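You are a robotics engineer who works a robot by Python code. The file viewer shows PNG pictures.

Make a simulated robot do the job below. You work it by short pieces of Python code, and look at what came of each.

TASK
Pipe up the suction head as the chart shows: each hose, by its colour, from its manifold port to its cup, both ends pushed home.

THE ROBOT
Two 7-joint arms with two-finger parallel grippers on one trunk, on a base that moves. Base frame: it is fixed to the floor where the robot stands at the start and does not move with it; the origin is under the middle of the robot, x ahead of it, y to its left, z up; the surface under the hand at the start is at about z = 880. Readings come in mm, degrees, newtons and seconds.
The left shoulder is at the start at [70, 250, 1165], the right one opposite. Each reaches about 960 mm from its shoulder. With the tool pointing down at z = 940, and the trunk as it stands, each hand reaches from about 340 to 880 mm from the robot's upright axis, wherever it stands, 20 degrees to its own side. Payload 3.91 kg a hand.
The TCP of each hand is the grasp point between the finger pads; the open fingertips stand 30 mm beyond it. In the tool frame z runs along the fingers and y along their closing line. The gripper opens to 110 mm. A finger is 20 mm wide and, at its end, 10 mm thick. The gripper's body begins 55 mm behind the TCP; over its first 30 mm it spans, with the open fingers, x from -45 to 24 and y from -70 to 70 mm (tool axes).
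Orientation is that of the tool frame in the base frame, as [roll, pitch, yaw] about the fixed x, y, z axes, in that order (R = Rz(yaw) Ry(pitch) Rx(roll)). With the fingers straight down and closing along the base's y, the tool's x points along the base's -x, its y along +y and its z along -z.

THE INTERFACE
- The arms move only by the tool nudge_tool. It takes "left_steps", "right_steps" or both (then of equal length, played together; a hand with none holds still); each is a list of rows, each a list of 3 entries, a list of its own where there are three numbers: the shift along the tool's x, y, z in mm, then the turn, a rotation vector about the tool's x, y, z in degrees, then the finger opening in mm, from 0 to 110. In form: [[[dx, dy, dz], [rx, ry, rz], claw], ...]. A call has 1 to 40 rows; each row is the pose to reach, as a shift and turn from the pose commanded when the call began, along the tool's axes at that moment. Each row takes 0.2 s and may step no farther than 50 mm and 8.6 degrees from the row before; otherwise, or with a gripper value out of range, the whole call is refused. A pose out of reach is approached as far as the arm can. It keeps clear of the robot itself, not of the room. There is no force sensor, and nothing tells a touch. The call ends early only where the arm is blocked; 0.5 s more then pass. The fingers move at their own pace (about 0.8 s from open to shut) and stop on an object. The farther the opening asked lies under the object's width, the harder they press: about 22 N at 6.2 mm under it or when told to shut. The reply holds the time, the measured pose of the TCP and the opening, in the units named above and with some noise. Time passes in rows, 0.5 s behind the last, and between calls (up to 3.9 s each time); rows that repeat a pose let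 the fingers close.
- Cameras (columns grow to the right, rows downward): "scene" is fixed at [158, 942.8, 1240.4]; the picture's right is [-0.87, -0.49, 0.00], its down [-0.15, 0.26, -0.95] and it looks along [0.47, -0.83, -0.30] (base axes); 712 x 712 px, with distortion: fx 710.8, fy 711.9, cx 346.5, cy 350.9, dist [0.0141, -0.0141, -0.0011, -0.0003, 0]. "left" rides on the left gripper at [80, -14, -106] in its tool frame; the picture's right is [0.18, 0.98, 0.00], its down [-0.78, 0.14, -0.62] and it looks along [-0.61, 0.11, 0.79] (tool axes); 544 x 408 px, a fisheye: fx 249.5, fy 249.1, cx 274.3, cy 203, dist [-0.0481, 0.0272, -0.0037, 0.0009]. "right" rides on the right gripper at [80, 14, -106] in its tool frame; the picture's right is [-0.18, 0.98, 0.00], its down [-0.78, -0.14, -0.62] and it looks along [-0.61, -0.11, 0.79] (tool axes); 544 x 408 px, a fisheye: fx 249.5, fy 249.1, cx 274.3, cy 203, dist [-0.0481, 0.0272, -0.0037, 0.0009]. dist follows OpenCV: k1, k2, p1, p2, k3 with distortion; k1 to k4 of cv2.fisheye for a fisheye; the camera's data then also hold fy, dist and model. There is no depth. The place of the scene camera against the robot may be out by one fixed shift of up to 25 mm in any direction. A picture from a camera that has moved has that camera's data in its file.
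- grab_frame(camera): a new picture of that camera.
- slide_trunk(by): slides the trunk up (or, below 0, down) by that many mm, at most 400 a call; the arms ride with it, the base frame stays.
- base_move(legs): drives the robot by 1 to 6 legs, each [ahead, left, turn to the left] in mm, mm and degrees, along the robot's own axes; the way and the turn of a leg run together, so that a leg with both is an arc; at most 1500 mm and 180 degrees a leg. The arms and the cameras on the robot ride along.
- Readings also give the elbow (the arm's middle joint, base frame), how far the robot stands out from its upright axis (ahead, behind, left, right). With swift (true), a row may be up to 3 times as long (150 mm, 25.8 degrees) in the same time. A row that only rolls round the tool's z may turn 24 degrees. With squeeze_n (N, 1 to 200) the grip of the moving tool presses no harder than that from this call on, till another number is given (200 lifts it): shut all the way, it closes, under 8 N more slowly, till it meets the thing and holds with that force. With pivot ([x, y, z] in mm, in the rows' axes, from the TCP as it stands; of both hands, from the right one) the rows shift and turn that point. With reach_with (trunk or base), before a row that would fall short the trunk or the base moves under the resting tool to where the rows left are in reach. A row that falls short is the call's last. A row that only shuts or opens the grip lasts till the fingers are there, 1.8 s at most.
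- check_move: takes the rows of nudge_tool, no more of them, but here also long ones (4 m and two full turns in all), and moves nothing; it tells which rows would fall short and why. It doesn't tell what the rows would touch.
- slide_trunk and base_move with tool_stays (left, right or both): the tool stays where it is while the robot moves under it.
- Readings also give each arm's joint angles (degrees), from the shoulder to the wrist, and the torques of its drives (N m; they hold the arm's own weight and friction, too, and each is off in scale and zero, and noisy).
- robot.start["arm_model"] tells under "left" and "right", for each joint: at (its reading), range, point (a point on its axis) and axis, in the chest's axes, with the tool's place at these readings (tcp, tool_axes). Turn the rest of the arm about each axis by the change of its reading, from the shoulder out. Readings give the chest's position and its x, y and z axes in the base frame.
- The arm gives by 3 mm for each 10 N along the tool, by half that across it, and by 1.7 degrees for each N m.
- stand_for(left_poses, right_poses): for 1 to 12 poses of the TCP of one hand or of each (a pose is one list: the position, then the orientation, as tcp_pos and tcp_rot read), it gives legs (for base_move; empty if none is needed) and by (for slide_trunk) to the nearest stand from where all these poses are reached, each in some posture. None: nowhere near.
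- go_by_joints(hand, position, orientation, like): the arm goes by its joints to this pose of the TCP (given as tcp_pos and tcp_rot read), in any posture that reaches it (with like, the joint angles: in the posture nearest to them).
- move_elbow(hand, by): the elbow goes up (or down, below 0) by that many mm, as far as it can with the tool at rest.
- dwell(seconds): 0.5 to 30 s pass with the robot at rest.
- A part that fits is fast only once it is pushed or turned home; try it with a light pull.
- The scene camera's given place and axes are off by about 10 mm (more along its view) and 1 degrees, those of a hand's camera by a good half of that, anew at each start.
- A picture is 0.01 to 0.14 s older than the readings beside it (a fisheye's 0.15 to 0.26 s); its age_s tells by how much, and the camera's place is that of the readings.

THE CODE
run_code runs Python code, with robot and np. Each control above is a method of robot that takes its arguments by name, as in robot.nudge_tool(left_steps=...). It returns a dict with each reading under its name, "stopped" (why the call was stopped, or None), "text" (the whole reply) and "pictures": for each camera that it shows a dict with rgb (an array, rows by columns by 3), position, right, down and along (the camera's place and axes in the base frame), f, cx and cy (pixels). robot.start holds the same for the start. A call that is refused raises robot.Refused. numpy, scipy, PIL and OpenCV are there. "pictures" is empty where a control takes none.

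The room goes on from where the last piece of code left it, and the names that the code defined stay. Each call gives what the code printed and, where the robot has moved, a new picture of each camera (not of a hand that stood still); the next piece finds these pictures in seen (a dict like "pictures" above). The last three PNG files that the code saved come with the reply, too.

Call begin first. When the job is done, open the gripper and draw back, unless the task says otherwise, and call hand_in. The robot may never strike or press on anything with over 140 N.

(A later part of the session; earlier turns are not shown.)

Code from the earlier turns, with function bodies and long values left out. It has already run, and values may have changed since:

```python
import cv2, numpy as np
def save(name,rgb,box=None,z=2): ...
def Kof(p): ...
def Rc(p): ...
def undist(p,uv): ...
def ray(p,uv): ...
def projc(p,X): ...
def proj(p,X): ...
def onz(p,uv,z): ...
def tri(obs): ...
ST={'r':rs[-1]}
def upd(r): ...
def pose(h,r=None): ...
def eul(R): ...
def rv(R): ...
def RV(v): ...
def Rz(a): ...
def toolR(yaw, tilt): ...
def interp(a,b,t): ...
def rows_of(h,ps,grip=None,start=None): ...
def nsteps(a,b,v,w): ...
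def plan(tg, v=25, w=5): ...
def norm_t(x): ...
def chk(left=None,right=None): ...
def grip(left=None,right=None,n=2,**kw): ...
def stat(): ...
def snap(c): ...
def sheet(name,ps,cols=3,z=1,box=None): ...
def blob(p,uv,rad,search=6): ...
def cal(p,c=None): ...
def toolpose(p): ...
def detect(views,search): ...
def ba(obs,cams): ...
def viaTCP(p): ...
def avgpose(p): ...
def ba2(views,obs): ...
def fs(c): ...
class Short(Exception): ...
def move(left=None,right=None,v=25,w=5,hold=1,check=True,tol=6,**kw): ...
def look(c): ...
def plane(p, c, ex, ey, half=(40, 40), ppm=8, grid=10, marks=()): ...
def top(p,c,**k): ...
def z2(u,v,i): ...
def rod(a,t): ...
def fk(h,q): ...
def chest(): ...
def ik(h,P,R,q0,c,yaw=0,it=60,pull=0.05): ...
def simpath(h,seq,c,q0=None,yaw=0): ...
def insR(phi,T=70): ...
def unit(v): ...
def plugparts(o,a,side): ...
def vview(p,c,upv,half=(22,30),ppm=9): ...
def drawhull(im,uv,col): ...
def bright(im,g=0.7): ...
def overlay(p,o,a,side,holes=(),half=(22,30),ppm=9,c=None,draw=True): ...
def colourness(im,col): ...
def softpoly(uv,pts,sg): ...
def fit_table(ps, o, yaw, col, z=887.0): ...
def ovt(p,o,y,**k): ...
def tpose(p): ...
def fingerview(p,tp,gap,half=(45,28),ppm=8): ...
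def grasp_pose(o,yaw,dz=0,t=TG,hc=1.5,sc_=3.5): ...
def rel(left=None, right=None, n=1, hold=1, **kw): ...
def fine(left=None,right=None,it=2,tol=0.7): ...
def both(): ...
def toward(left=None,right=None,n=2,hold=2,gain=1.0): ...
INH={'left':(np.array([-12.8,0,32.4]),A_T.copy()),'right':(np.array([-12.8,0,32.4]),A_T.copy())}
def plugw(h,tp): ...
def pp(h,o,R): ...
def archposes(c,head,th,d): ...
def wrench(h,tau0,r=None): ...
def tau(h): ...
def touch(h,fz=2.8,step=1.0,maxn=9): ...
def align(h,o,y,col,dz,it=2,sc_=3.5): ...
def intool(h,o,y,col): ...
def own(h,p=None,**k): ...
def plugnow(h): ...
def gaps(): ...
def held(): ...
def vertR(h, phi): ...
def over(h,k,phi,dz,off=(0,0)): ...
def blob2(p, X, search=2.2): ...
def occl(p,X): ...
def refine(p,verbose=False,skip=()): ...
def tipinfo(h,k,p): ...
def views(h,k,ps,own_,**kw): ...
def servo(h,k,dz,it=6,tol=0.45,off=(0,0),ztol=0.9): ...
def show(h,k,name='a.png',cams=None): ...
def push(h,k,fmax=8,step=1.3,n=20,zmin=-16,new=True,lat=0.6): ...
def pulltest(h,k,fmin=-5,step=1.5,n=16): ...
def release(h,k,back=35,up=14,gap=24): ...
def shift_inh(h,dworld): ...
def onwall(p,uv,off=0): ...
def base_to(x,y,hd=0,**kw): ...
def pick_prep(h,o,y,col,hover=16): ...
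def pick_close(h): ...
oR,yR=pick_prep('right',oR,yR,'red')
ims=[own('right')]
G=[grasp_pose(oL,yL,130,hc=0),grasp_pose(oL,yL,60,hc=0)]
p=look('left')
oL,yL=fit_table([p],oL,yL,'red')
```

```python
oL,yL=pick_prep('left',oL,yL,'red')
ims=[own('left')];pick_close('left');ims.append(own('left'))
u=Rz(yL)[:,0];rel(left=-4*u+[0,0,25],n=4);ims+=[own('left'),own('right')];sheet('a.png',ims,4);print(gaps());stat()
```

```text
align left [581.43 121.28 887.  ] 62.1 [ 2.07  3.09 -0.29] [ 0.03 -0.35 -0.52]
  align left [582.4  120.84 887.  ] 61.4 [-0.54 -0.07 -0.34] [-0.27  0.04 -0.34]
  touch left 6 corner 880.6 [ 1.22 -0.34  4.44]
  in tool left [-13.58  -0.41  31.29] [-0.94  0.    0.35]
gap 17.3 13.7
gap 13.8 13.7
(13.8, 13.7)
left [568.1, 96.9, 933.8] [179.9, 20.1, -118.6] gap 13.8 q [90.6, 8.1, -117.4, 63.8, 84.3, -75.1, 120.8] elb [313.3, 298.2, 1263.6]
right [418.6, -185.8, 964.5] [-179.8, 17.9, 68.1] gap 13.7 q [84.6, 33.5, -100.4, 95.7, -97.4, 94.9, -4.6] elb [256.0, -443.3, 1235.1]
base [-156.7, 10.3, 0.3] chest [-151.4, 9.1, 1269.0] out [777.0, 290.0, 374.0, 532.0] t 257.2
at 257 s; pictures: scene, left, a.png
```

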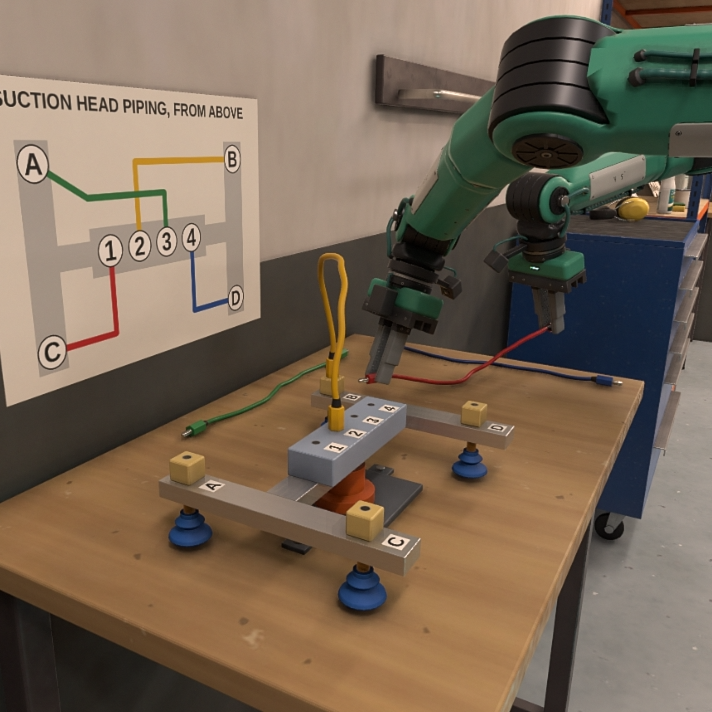

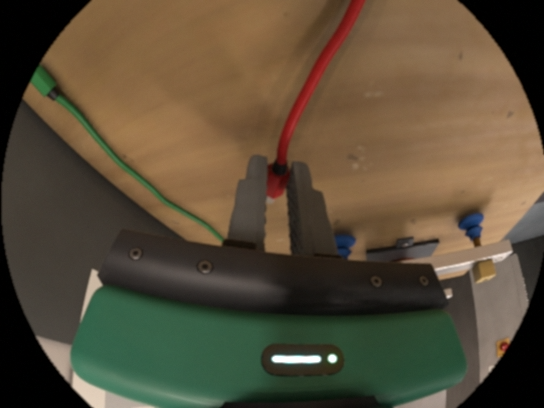

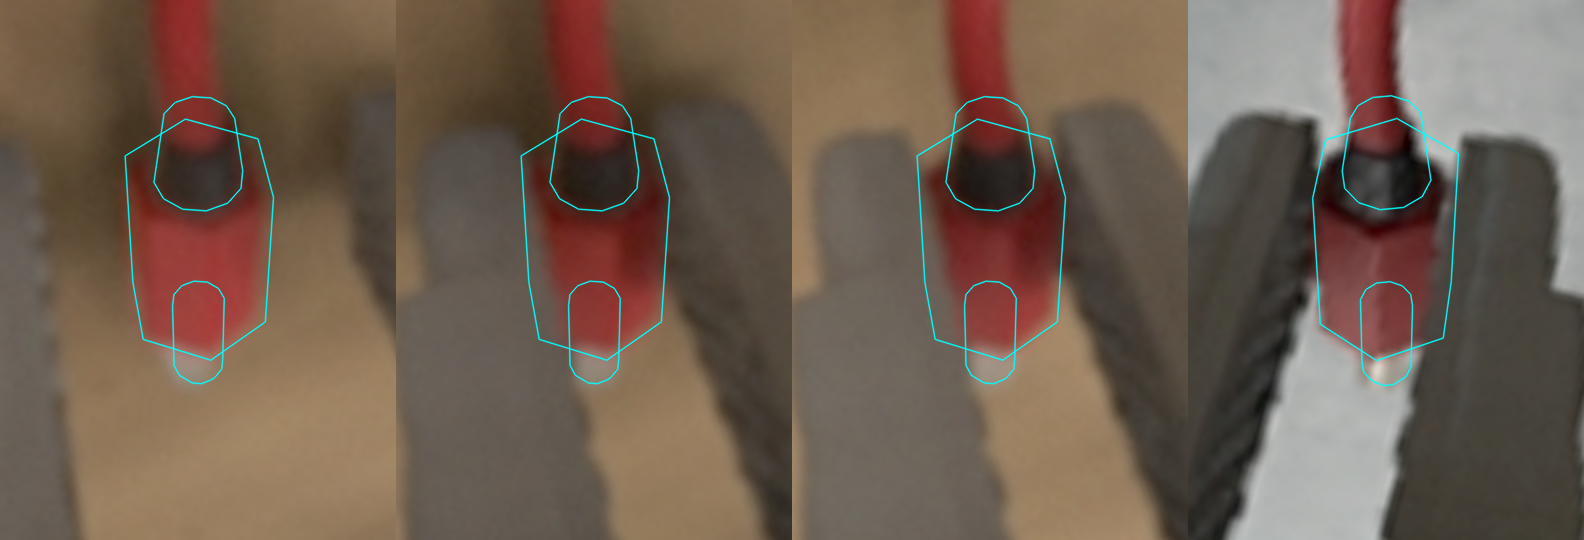

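```python
for c,hd,th,d in (([492,-42,965],63,6,370),([450,-40,1000],75,14,368),([400,-35,1020],85,26,356),([360,-30,1040],90,40,332),([350,-30,1050],90,60,286),([350,-30,1060],90,90,200)):
    l_,r_=archposes(c,hd,th,d);move(left=l_,right=r_,v=10,w=3);print(th,gaps());held()
sheet('a.png',[own('left'),own('right')],2);stat()
```

```text
6 (13.8, 13.7)
14 (13.8, 13.7)
26 (13.8, 13.7)
40 (13.8, 13.7)
60 (13.8, 13.7)
   right err [ 2.5  -1.36  1.66] [-0.3  -0.1   0.22]
90 (13.8, 13.7)
left [349.1, 93.5, 1083.3] [-179.5, -70.1, -90.6] gap 13.8 q [66.9, 55.3, -80.5, 114.7, 133.1, -34.8, 114.2] elb [137.5, 577.9, 1176.3]
right [352.5, -156.2, 1085.0] [179.7, -69.7, 90.5] gap 13.7 q [57.9, 63.7, -69.1, 112.7, -42.3, 45.7, -72.9] elb [78.2, -593.6, 1172.6]
base [-156.7, 10.3, 0.3] chest [-153.5, 9.6, 1268.6] out [567.0, 290.0, 643.0, 680.0] t 271.6
at 272 s; pictures: scene, right, left, a.png
```

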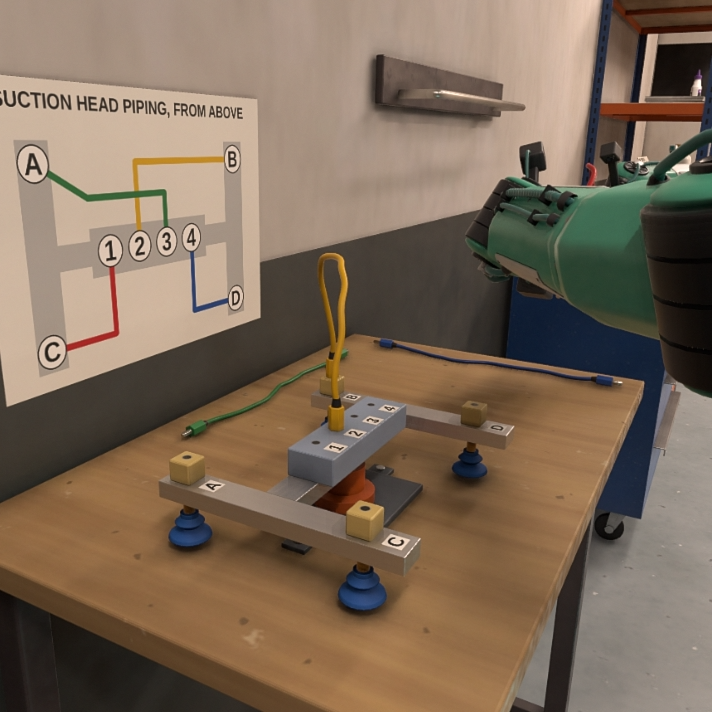

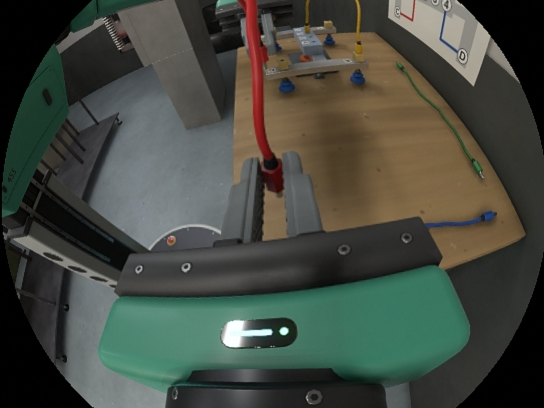

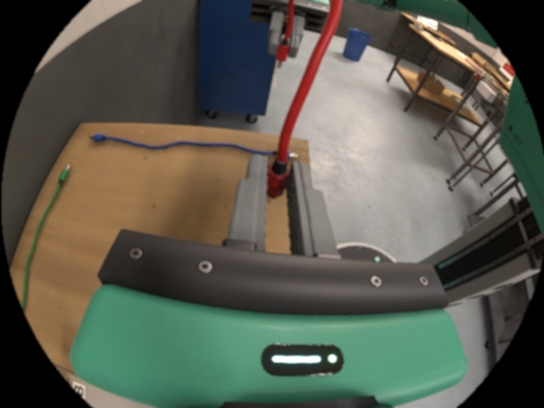

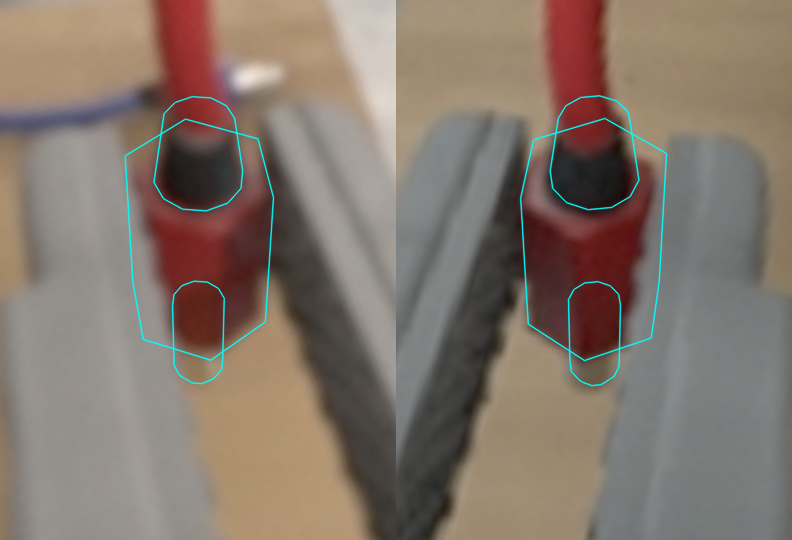

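```python
r=upd(robot.base_move(legs=[[-150,0,0],[0,400,0]]));held();stat()
L1=[pp('left',[270,520,1050],vertR('left',-60)),pp('left',[345,570,1030],vertR('left',-40))]
R1=[pp('right',[300,350,1050],vertR('right',60)),pp('right',[420,425,1030],vertR('right',25))]
chk(left=L1+[L1[-1]],right=R1+[over('right','1',18,10)])
```

```text
left [199.8, 499.8, 1082.7] [-179.6, -70.1, -90.6] gap 13.8 q [66.9, 55.3, -80.5, 114.7, 133.1, -34.8, 114.1] elb [-10.7, 983.3, 1176.9]
right [201.7, 252.1, 1083.8] [-179.7, -69.9, 89.6] gap 13.7 q [57.8, 63.6, -69.0, 112.7, -42.0, 45.7, -72.9] elb [-67.9, -180.1, 1171.6]
base [-311.6, 420.4, -0.3] chest [-303.1, 416.3, 1269.7] out [567.0, 290.0, 643.0, 680.0] t 275.5
every row is in reach
at 276 s; pictures: scene, right, left
```

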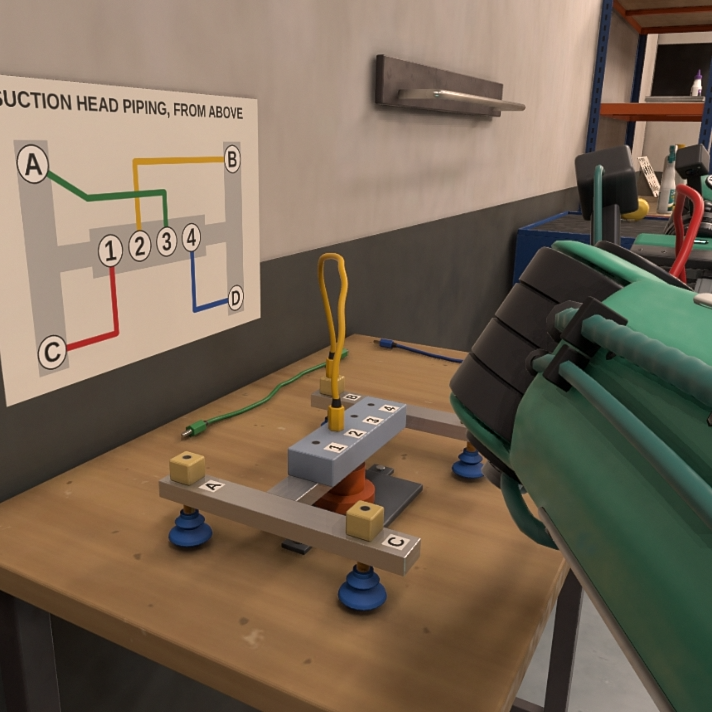

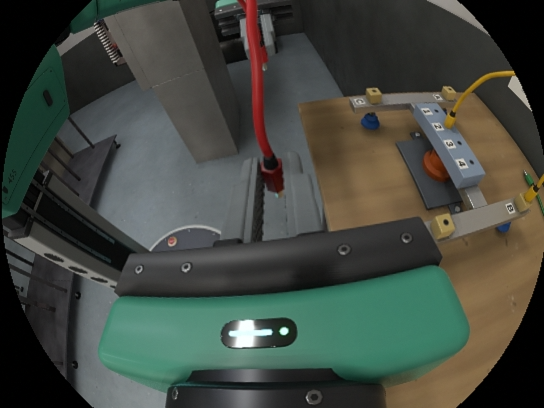

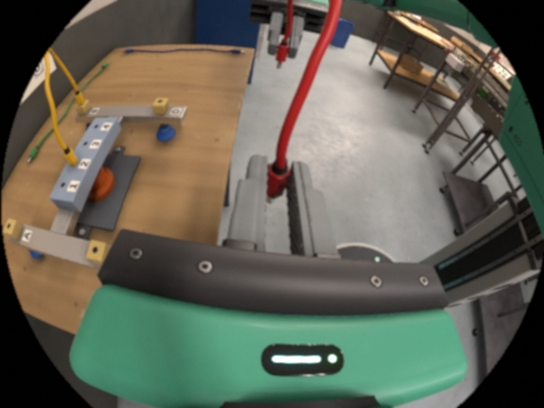

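```python
move(left=L1,right=R1,v=12,w=3);held();stat()
sheet('a.png',[own('left'),own('right')],2)
```

```text
left [326.8, 586.3, 1053.4] [179.9, -69.8, -39.9] gap 13.8 q [107.7, 48.7, -137.4, 115.1, 145.2, 25.2, 131.9] elb [28.3, 959.7, 1337.0]
right [398.3, 413.6, 1052.5] [-179.9, -69.4, 24.8] gap 13.7 q [92.1, 25.0, -114.8, 101.2, 3.5, -47.6, -75.9] elb [130.6, 12.9, 1272.8]
base [-311.6, 420.3, -0.3] chest [-302.2, 417.3, 1267.1] out [740.0, 290.0, 629.0, 479.0] t 281.9
at 282 s; pictures: scene, right, left, a.png
```

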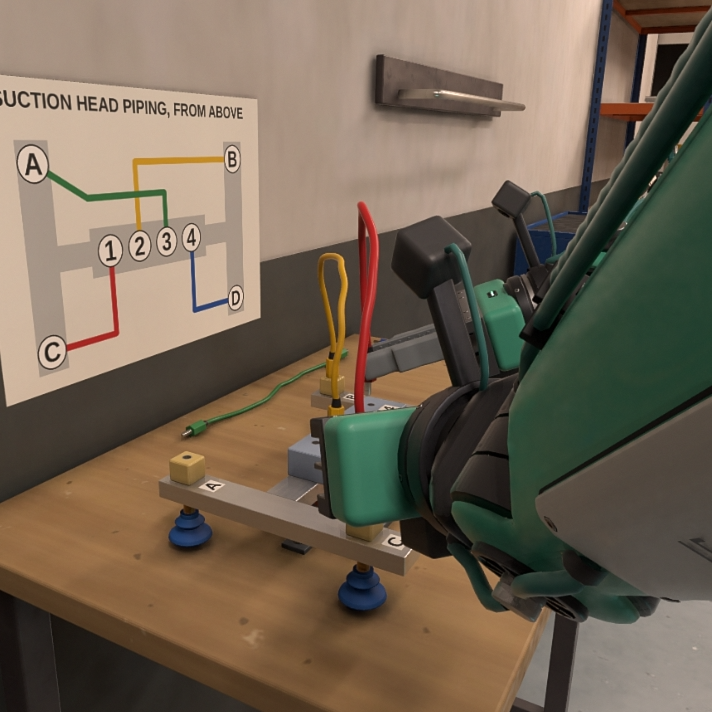

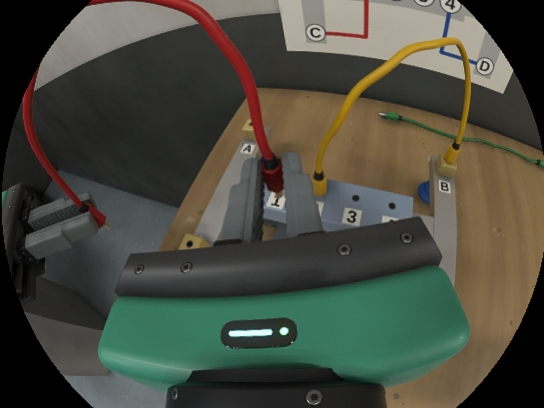

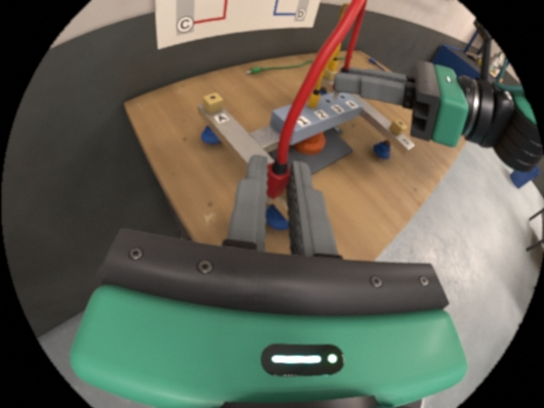

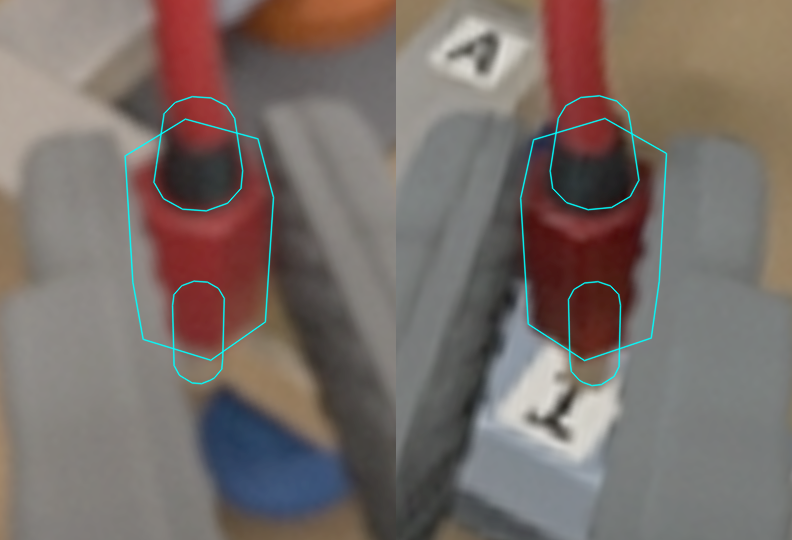

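```python
YOFF={'left':0.,'right':-0.75}
INH['right'][0][1]=YOFF['right']
move(right=[over('right','1',18,25),over('right','1',18,9)],left=[pp('left',[355,572,1020],vertR('left',-40))]*2,v=8,w=3);held()
servo('right','1',2.8);P=show('right','1')
```

```text
servo right [-1.33  0.28  8.79] tilt [-0.15 -0.36] 13A
  servo right [ 0.57 -0.11  3.45] tilt [-0.07 -0.2 ] 34A
  servo right [-0.02 -0.12  3.4 ] tilt [-0.08 -0.17] 34A
(array([-0.03, -0.12,  3.41]), array([-0.,  0., -1.])) (13.8, 13.7)
at 286 s; pictures: scene, right, left, a.png
```

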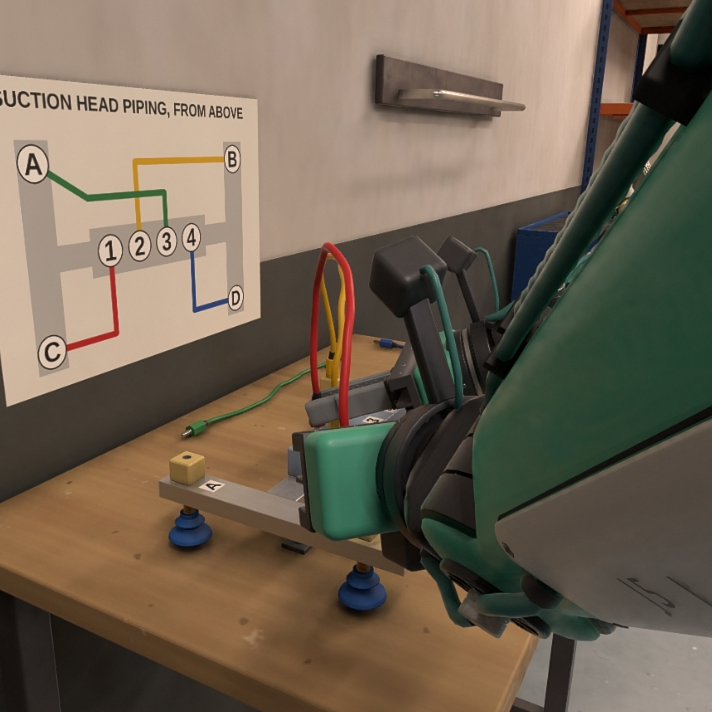

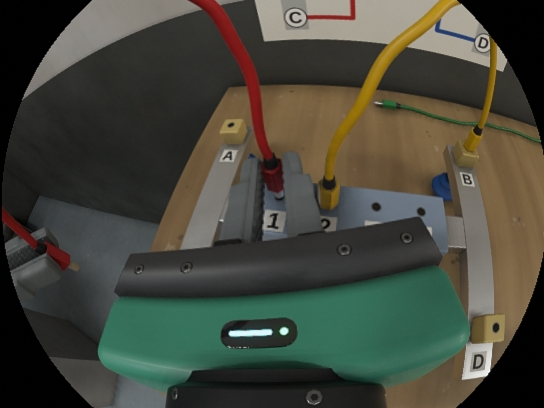

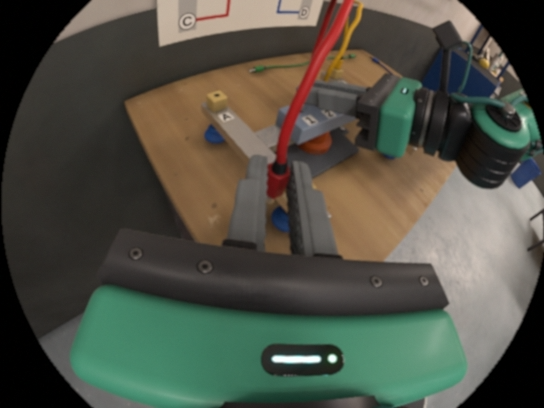

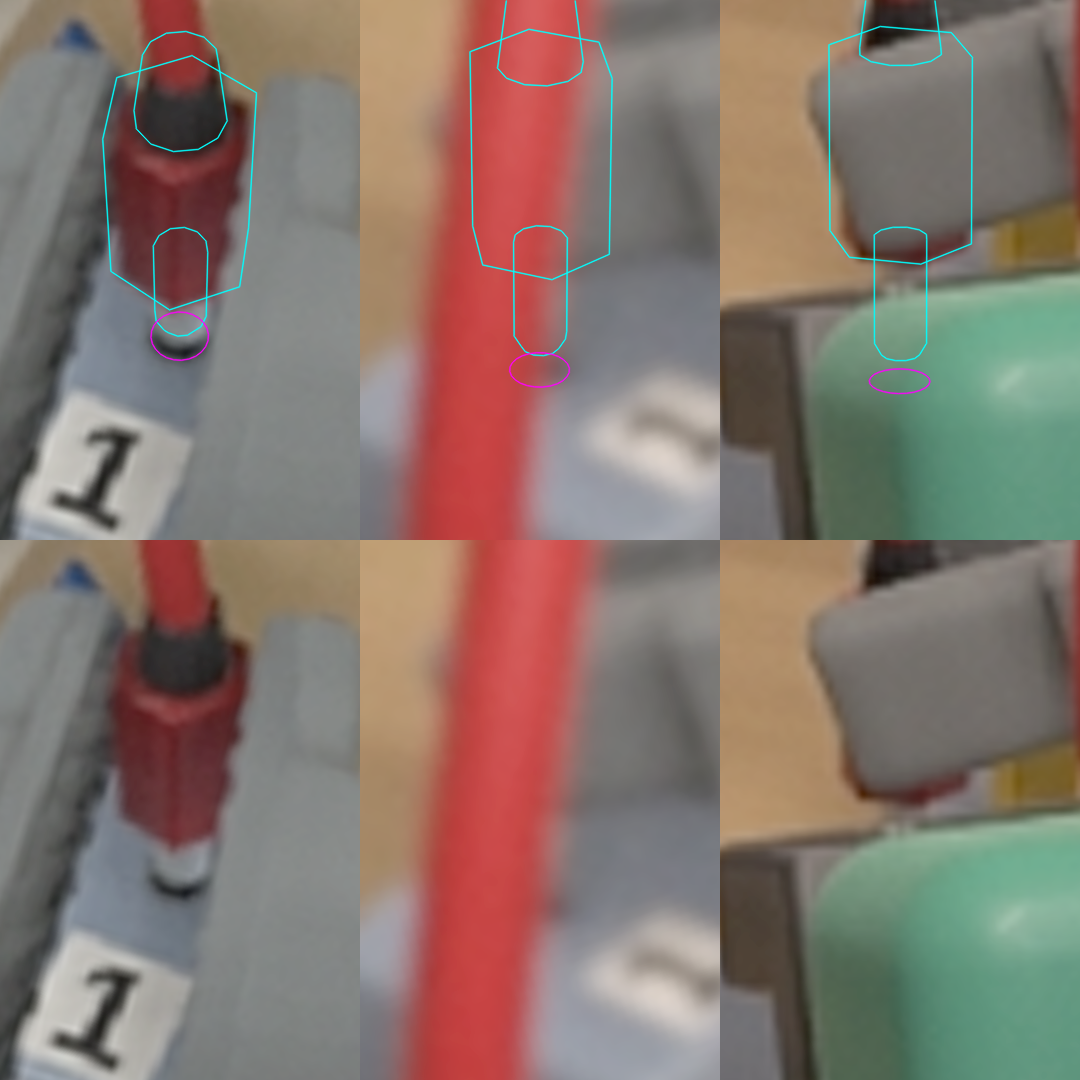

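```python
e,F=push('right','1',fmax=7,n=15)
if e[2]<-5: e,F=push('right','1',fmax=19,n=16,new=False)
P=show('right','1')
```

```text
push  0 [ 0.09 -0.22  3.07] F [-3.8 -2.6  1.6] tilt [-0.1 -0.2] 13.7
  push  1 [ 0.06 -0.56  1.19] F [ 0.1  0.4 -0.5] tilt [-0.  -0.3] 13.7
  push  2 [ 0.62  0.52 -0.52] F [-1.6 -0.9  0.9] tilt [-0.  -0.2] 13.7
  push  3 [ 0.69  0.   -1.88] F [1.3 0.8 1.1] tilt [-0.1 -0.1] 13.7
  push  4 [ 0.88  0.48 -2.34] F [1.8 0.5 2.7] tilt [-0.2  0.1] 13.7
  push  5 [ 0.8   0.49 -2.98] F [ 0.7 -0.   4.2] tilt [-0.2  0.2] 13.7
  push  6 [ 0.71  0.53 -3.91] F [3.4 2.2 5.4] tilt [-0.2  0.5] 13.7
  push  7 [ 0.75  0.39 -4.27] F [4.3 4.2 5.8] tilt [-0.3  0.7] 13.7
  push  8 [ 0.77  0.48 -6.82] F [2.9 4.1 5.1] tilt [-0.3  0.5] 13.7
  push  9 [ 0.83  0.46 -7.01] F [1.5 2.  7. ] tilt [-0.3  0.7] 13.7
  push  0 [ 0.88  0.45 -7.33] F [1.4 0.9 7.6] tilt [-0.3  0.8] 13.7
  push  1 [ 0.81  0.52 -7.73] F [2.4 1.4 7.7] tilt [-0.2  0.8] 13.7
  push  2 [ 0.83  0.47 -8.33] F [ 1.3  1.  10.1] tilt [-0.3  0.9] 13.7
  push  3 [ 0.79  0.51 -8.77] F [ 1.6  0.8 11.1] tilt [-0.3  1. ] 13.7
  push  4 [ 0.82  0.5  -9.02] F [ 0.6  0.4 12.9] tilt [-0.3  1.1] 13.7
  push  5 [ 0.78  0.55 -9.37] F [-0.1  0.2 14.2] tilt [-0.3  1.2] 13.7
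  push  6 [  0.8    0.53 -10.72] F [5.2 3.  9.4] tilt [-0.4  1. ] 13.7
  push  7 [  0.88   0.48 -13.03] F [ 3.4  1.3 10.5] tilt [-0.4  1. ] 13.7
  push  8 [  0.85   0.5  -13.8 ] F [ 1.6  0.7 12.1] tilt [-0.3  1. ] 13.7
  push  9 [  0.87   0.51 -13.83] F [ 2.5  3.3 15.7] tilt [-0.3  1.1] 13.7
  push 10 [  0.89   0.53 -13.86] F [ 0.8  0.5 18.6] tilt [-0.3  1.3] 13.7
  push 11 [  0.79   0.62 -13.63] F [ 2.6  1.4 19. ] tilt [-0.3  1.3] 13.7
(array([  0.78,   0.62, -13.62]), array([ 0.02,  0.01, -1.  ])) (13.8, 13.7)
at 298 s; pictures: scene, right, a.png
```

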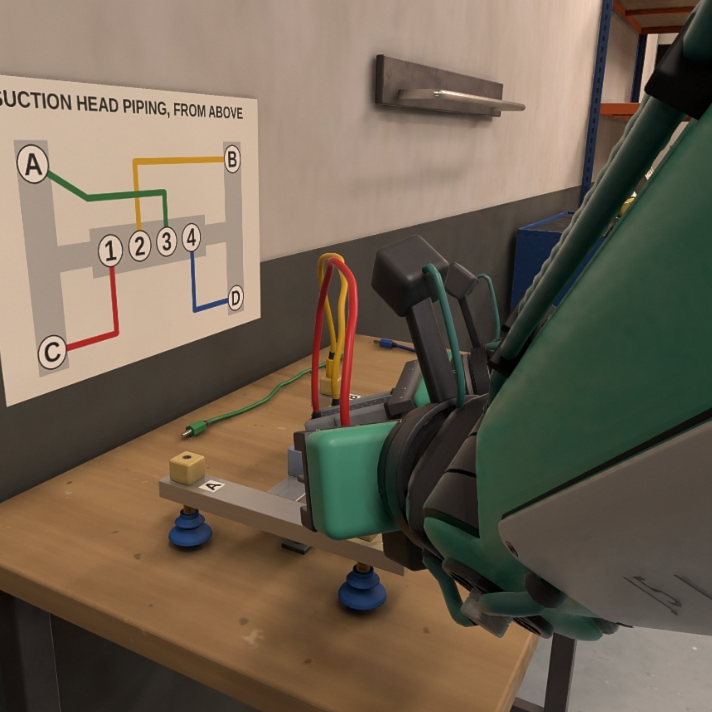

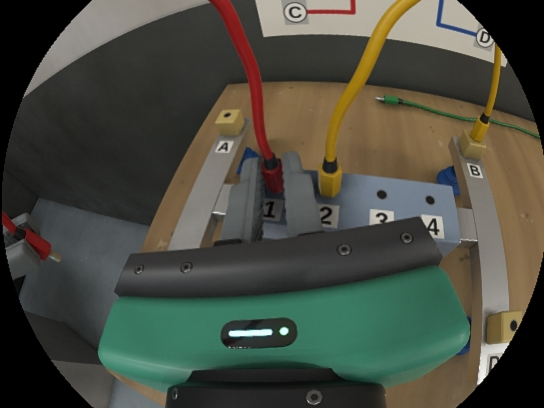

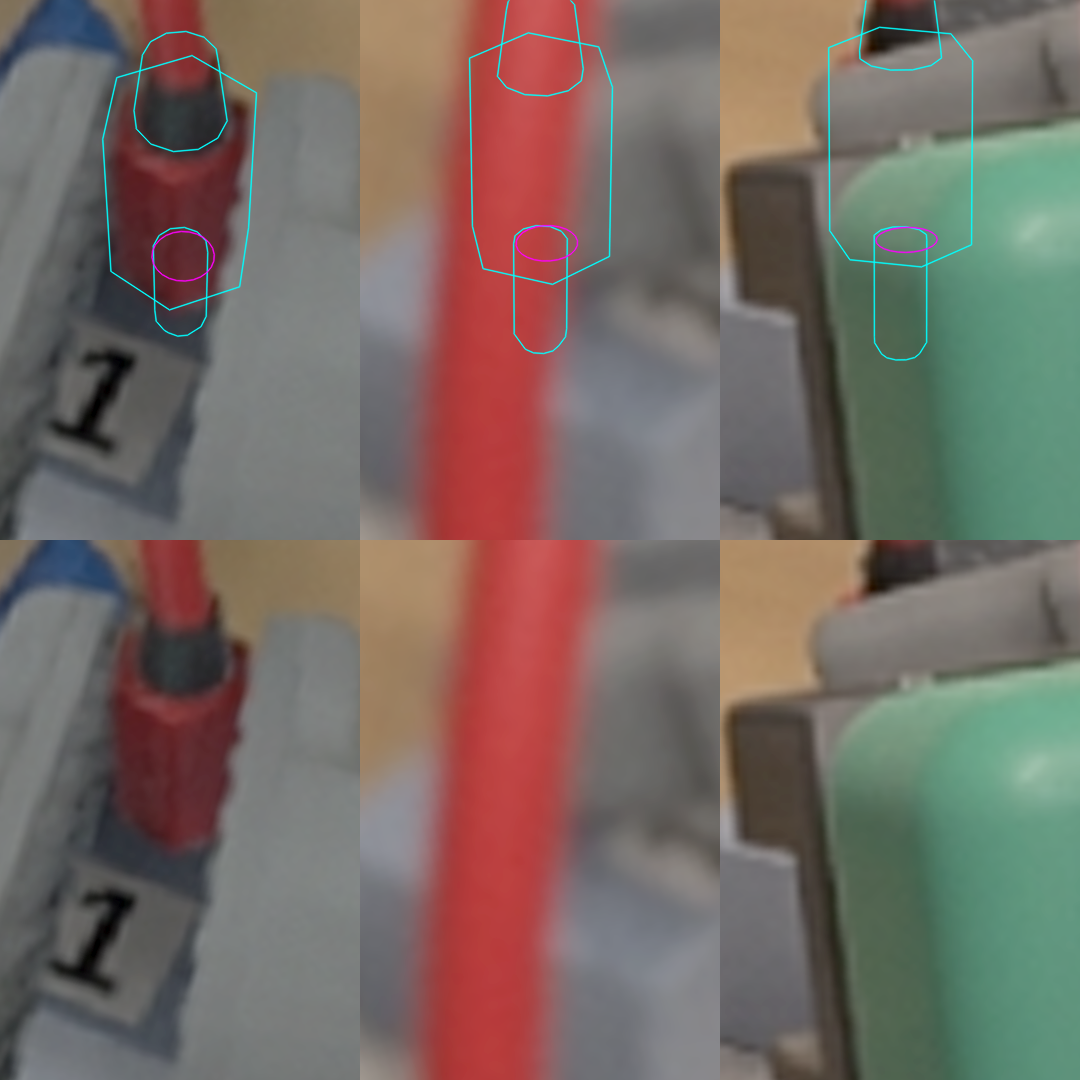

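```python
e,F=pulltest('right','1',fmin=-5,step=1.8)
assert e[2]<-12
release('right','1',back=50,up=14,gap=21)
move(right=[([370,395,1025],insR(25)),([375,375,1030],insR(62))],v=12,w=4)
move(left=[over('left','C',-20,30),over('left','C',-20,9)],v=8,w=3)
servo('left','C',2.8);P=show('left','C');stat()
```

```text
pull  0 [  0.77   0.62 -13.6 ] F [ 2.8  1.5 17.3] 13.7
  pull  1 [  0.87   0.53 -13.78] F [ 3.5  4.4 13.1] 13.7
  pull  2 [  0.69   0.61 -13.53] F [ 3.3  2.4 10.3] 13.7
  pull  3 [  0.7    0.61 -13.57] F [5.  3.  5.5] 13.7
  pull  4 [  0.67   0.59 -13.6 ] F [4.4 3.2 1.6] 13.7
  pull  5 [  0.66   0.54 -13.63] F [ 4.5  2.5 -1.3] 13.8
  pull  6 [  0.65   0.48 -13.75] F [ 3.7  2.4 -0.9] 13.7
  pull  7 [  0.55   0.49 -13.57] F [ 7.7  6.8 -7.7] 13.7
  before release [1.4 0.3 3.7] [  0.69   0.37 -13.92]
gap 13.8 20.4
Traceback (most recent call last):
  File "code54", line 6, in <module>
    move(left=[over('left','C',-20,30),over('left','C',-20,9)],v=8,w=3)
    ~~~~^^^^^^^^^^^^^^^^^^^^^^^^^^^^^^^^^^^^^^^^^^^^^^^^^^^^^^^^^^^^^^^
  File "code15", line 15, in move
    if 'every row is in reach' not in c['text']: raise Short(c['text'])
                                                 ^^^^^^^^^^^^^^^^^^^^^^
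Short: left hand would fall short: row 8, 9, 10, 11, 12, 13 (row 8: joint 3, 5 at its end (1 is at the shoulder); short by 9.0 mm and 3.0 degrees; another posture of the arm reaches the last pose; with reach_with the robot looks for a place from which the rows are in reach)
at 309 s; pictures: scene, right
```

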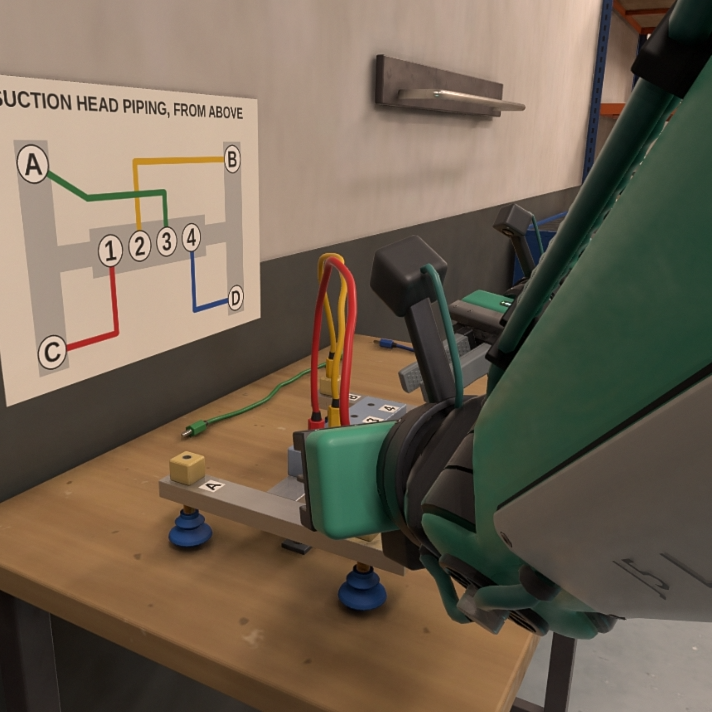

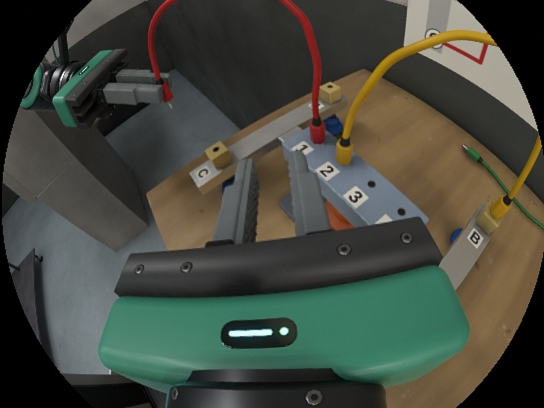

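```python
stat()
def feas(h,seq,v=8,w=3):
    pl=plan({h:norm_t(seq)},v,w)[h]
    if len(pl)>40: pl=[pl[i] for i in np.linspace(0,len(pl)-1,40).round().astype(int)]
    return robot.check_move(**{h+'_steps':rows_of(h,pl)})['text']
for phi in(-25,-30,-35,-40): print(phi,feas('left',[over('left','C',phi,30),over('left','C',phi,-30)]))
```

```text
left [335.4, 587.0, 1044.0] [-180.0, -69.8, -40.0] gap 13.8 q [105.8, 48.0, -136.6, 112.8, 142.5, 24.8, 134.1] elb [33.9, 955.8, 1331.2]
right [372.8, 375.5, 1031.1] [-179.8, -69.9, 61.4] gap 20.4 q [82.1, 38.8, -104.6, 94.7, -24.9, 3.6, -74.5] elb [84.2, -68.5, 1221.9]
base [-311.5, 420.3, -0.3] chest [-302.8, 417.2, 1268.5] out [714.0, 290.0, 625.0, 565.0] t 308.9
-25 every row is in reach
-30 every row is in reach
-35 every row is in reach
-40 every row is in reach
at 309 s; pictures: scene
```

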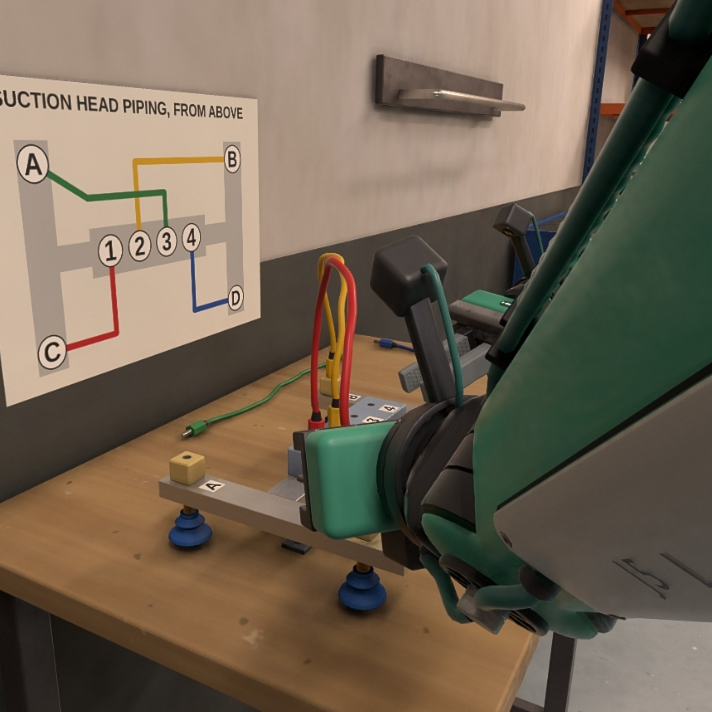

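```python
move(left=[over('left','C',-33,30),over('left','C',-33,9)],v=8,w=3)
servo('left','C',2.8);P=show('left','C');stat()
```

```text
servo left [-1.33  1.9   9.24] tilt [-0.37 -0.45] 34A
  servo left [0.   1.11 2.19] tilt [-0.36 -0.52] 34A
  servo left [0.15 0.78 2.44] tilt [-0.36 -0.49] 34A
  servo left [-0.46 -0.35  2.39] tilt [-0.38 -0.47] 34A
  servo left [-0.42 -0.37  2.24] tilt [-0.37 -0.49] 34A
  servo left [ 0.65 -0.11  3.24] tilt [-0.37 -0.51] 34A
  servo left [-0.2  -0.74  3.04] tilt [-0.36 -0.49] 34A
(array([-0.16, -0.73,  3.03]), array([-0.01,  0.01, -1.  ])) (13.8, 20.4)
left [353.3, 523.0, 1003.4] [-179.9, -69.1, -33.0] gap 13.8 q [100.1, 34.5, -136.0, 109.0, 156.5, 39.4, 129.4] elb [96.7, 881.6, 1317.3]
right [373.0, 375.6, 1030.9] [-179.6, -70.0, 61.2] gap 20.4 q [81.8, 38.7, -104.4, 94.6, -24.9, 3.5, -74.7] elb [84.2, -68.5, 1221.9]
base [-311.5, 420.3, -0.3] chest [-301.7, 415.8, 1270.2] out [714.0, 290.0, 550.0, 565.0] t 316.8
at 317 s; pictures: scene, left, a.png
```

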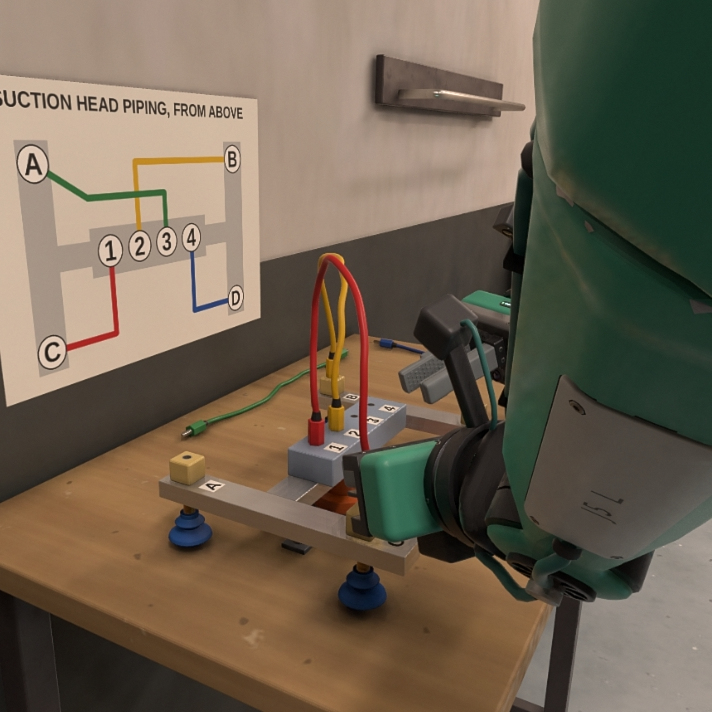

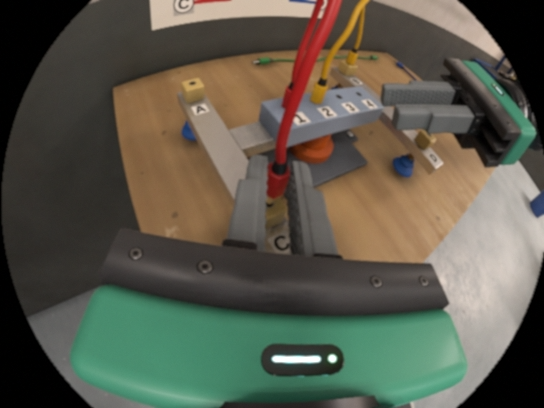

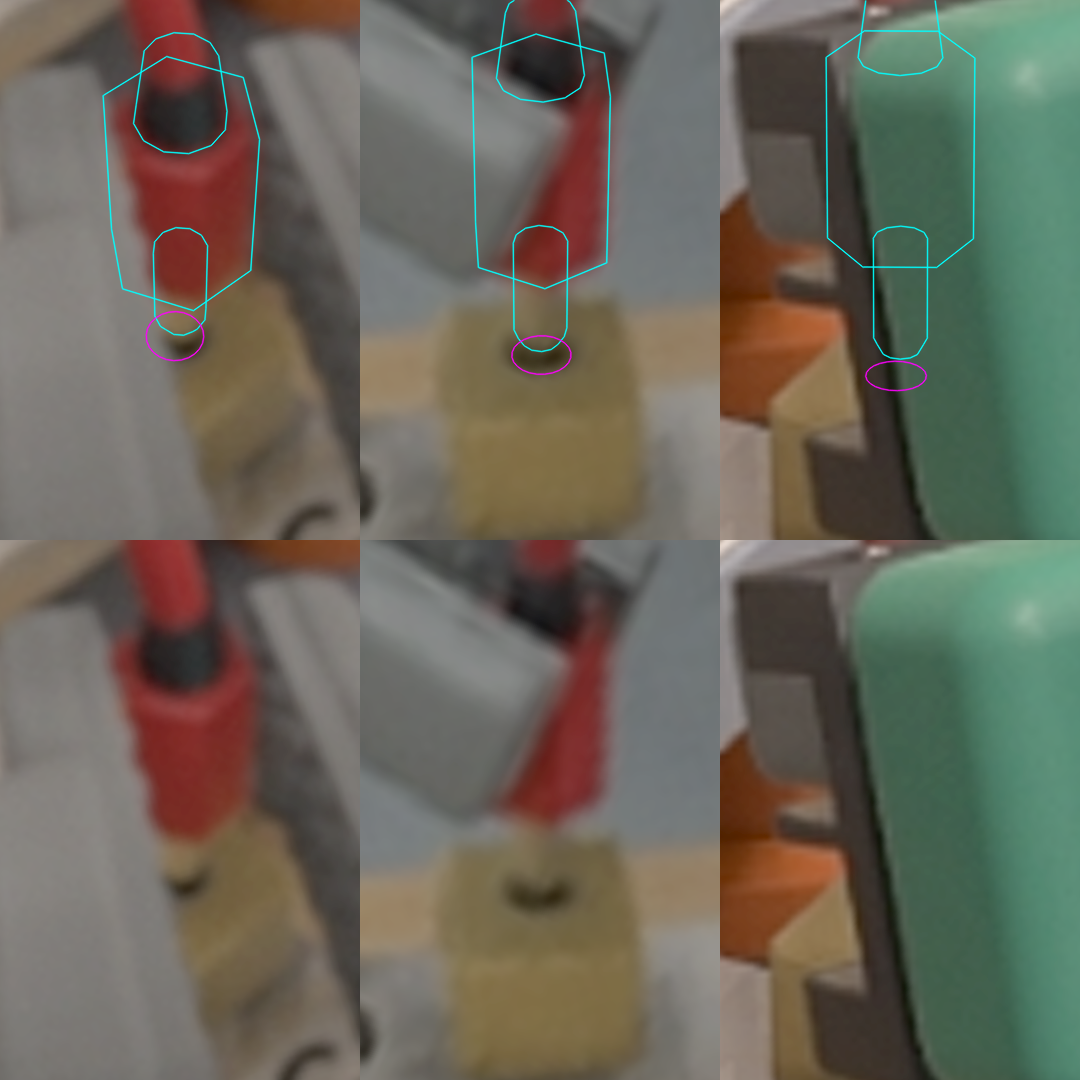

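```python
e,F=push('left','C',fmax=7,n=15)
if e[2]<-5: e,F=push('left','C',fmax=19,n=16,new=False)
P=show('left','C')
```

```text
push  0 [ 0.13 -0.35  2.56] F [ 0.1 -0.2 -0.5] tilt [-0.3 -0.4] 13.8
  push  1 [ 0.29 -0.23  0.55] F [ 1.6 -0.5 -0.9] tilt [-0.3 -0.4] 13.8
  push  2 [-0.18  0.34 -0.22] F [ 0.6 -0.9  0.2] tilt [-0.3 -0.4] 13.8
  push  3 [-0.32 -0.   -1.35] F [-0.2 -0.1  1.7] tilt [-0.2 -0.4] 13.8
  push  4 [-0.21 -0.05 -2.39] F [ 0.9 -0.9  2.9] tilt [-0.2 -0.2] 13.8
  push  5 [-0.21  0.09 -3.38] F [ 1.8 -1.4  3.3] tilt [-0.2 -0.2] 13.8
  push  6 [-0.21 -0.05 -5.04] F [-1.2  0.1  2.6] tilt [-0.3 -0.3] 13.8
  push  7 [-0.13 -0.1  -6.01] F [-1.9  0.5  3.8] tilt [-0.2 -0.4] 13.8
  push  8 [-0.23 -0.14 -6.68] F [-0.8 -0.3  4.2] tilt [-0.3 -0.3] 13.8
  push  9 [ 0.09  0.12 -7.96] F [-3.6  1.8  7.1] tilt [-0.  -0.2] 13.8
  push  0 [-0.06  0.01 -8.29] F [-2.3  0.8  9. ] tilt [0.1 0.1] 13.8
  push  1 [ 0.03 -0.17 -8.45] F [-2.4  0.9 10.4] tilt [0.1 0.2] 13.8
  push  2 [ 0.    0.1  -8.81] F [-0.1 -1.1 10. ] tilt [0.2 0.3] 13.8
  push  3 [-0.28 -0.08 -8.84] F [-0.9 -0.6 12.4] tilt [0.1 0.3] 13.8
  push  4 [ -0.32  -0.31 -11.4 ] F [-2.7  1.3 10.2] tilt [0.1 0.2] 13.8
  push  5 [ -0.12  -0.31 -13.12] F [ 0.5 -1.4  9.9] tilt [0.1 0.2] 13.8
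  push  6 [ -0.31  -0.25 -13.2 ] F [-2.1  1.4 13.6] tilt [0.1 0.3] 13.8
  push  7 [ -0.33  -0.16 -13.07] F [-3.   2.3 16.2] tilt [0.1 0.4] 13.8
  push  8 [ -0.27  -0.35 -13.21] F [-0.9  0.9 16.9] tilt [0.2 0.6] 13.8
  push  9 [ -0.23  -0.2  -12.98] F [-1.7  1.2 18.7] tilt [0.2 0.6] 13.8
  push 10 [  0.02  -0.11 -13.24] F [-3.1  2.1 22.3] tilt [0.4 0.9] 13.8
(array([ -0.08,   0.07, -13.17]), array([ 0.02, -0.01, -1.  ])) (13.8, 20.4)
at 328 s; pictures: scene, left, a.png
```

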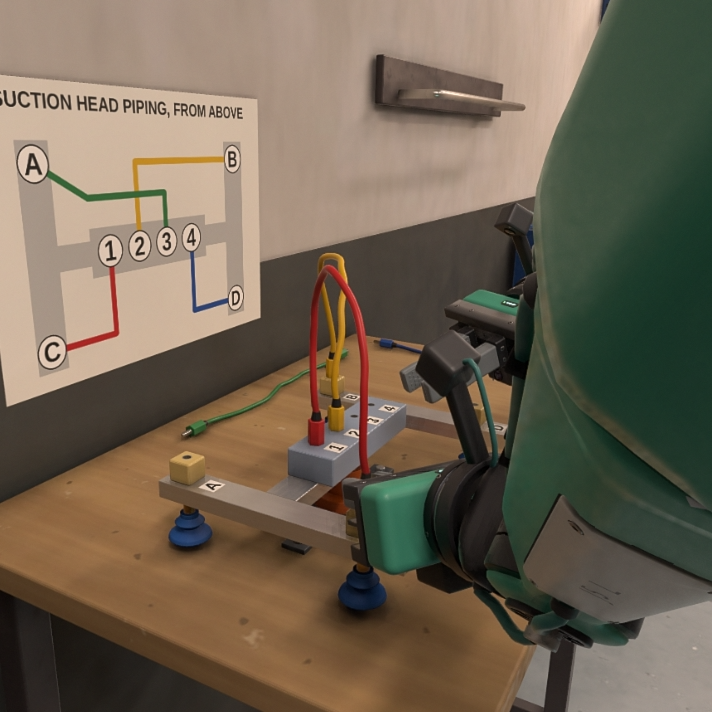

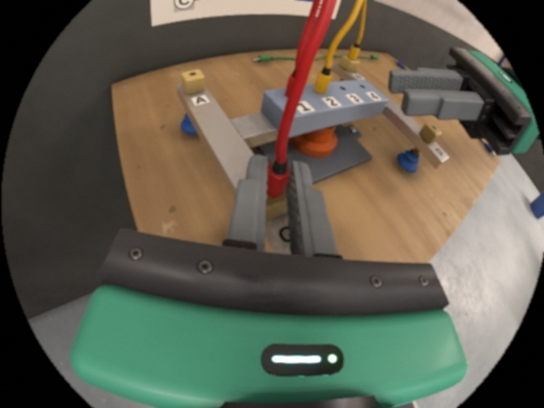

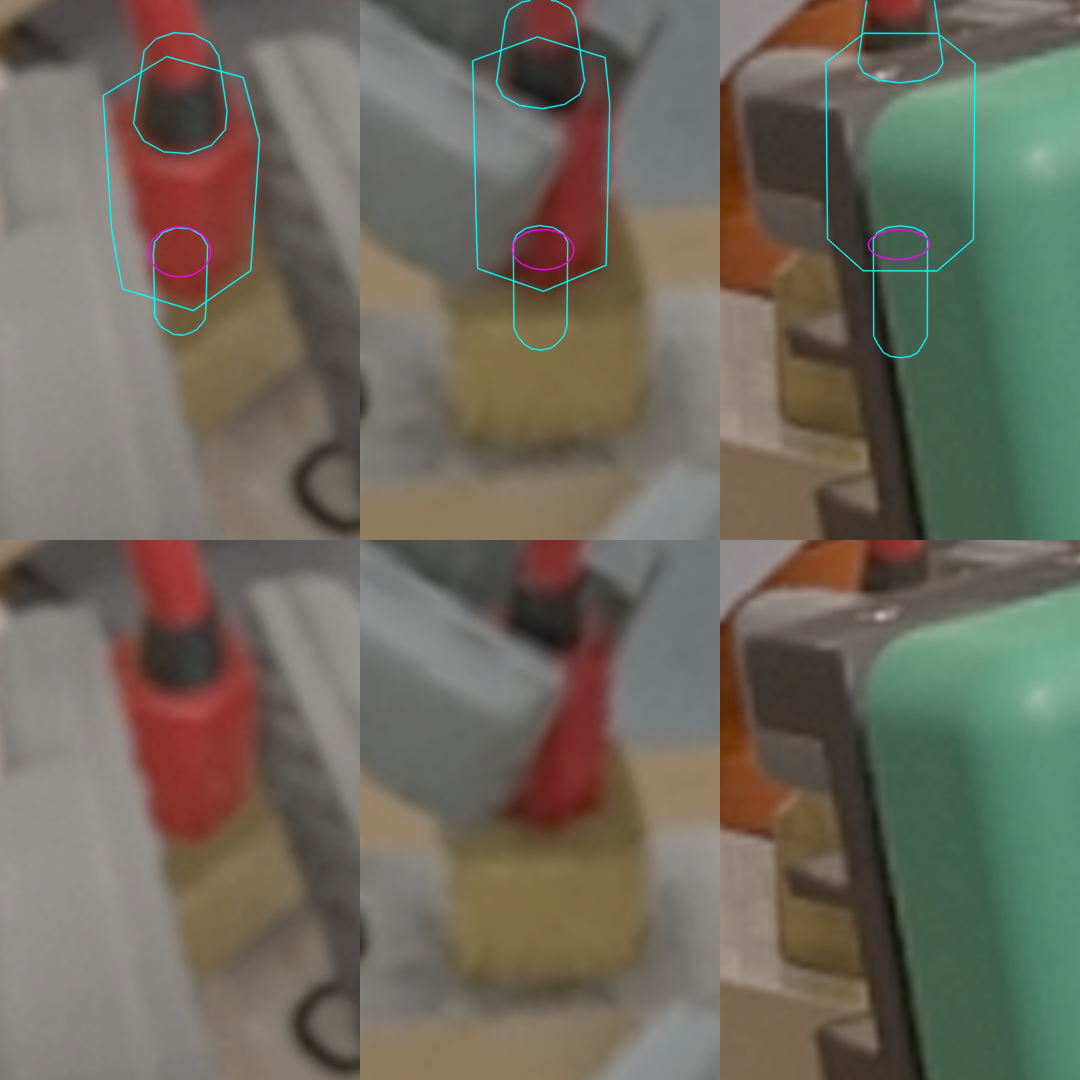

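```python
e,F=pulltest('left','C',fmin=-5,step=1.8)
assert e[2]<-12
release('left','C',back=50,up=25,gap=24)
move(left=([270,580,1080],insR(-50)),right=([320,290,1080],insR(80)),v=18,w=4);stat()
```

```text
pull  0 [  0.07  -0.28 -12.92] F [-1.4  1.  17.7] 13.8
  pull  1 [  0.11  -0.15 -12.87] F [-1.4  0.9 16.1] 13.8
  pull  2 [ -0.04  -0.24 -12.63] F [-1.8  1.2 12.8] 13.8
  pull  3 [  0.06  -0.23 -12.65] F [-1.4  1.   8.7] 13.8
  pull  4 [  0.19  -0.35 -12.75] F [ 1.7 -2.3  3.4] 13.8
  pull  5 [ -0.07  -0.34 -12.88] F [-0.1 -1.7  2.2] 13.8
  pull  6 [ -0.05  -0.18 -12.54] F [ 0.3 -2.7 -2.2] 13.8
  pull  7 [ -0.    -0.19 -12.4 ] F [ 0.4 -3.2 -6.2] 13.8
  before release [-4.5  0.9  4.1] [  0.    -0.12 -12.77]
gap 23.8 20.4
left [270.6, 580.9, 1077.9] [-179.8, -69.6, -49.9] gap 23.8 q [108.2, 57.1, -133.2, 122.0, 141.3, 14.7, 127.4] elb [-16.6, 993.1, 1325.0]
right [321.5, 291.1, 1081.2] [179.6, -70.0, 80.5] gap 20.4 q [81.5, 51.6, -96.0, 97.2, -25.5, 33.1, -81.2] elb [23.6, -136.3, 1226.1]
base [-311.5, 420.3, -0.3] chest [-302.5, 415.8, 1266.1] out [676.0, 290.0, 663.0, 627.0] t 339.0
at 339 s; pictures: scene, right, left
```

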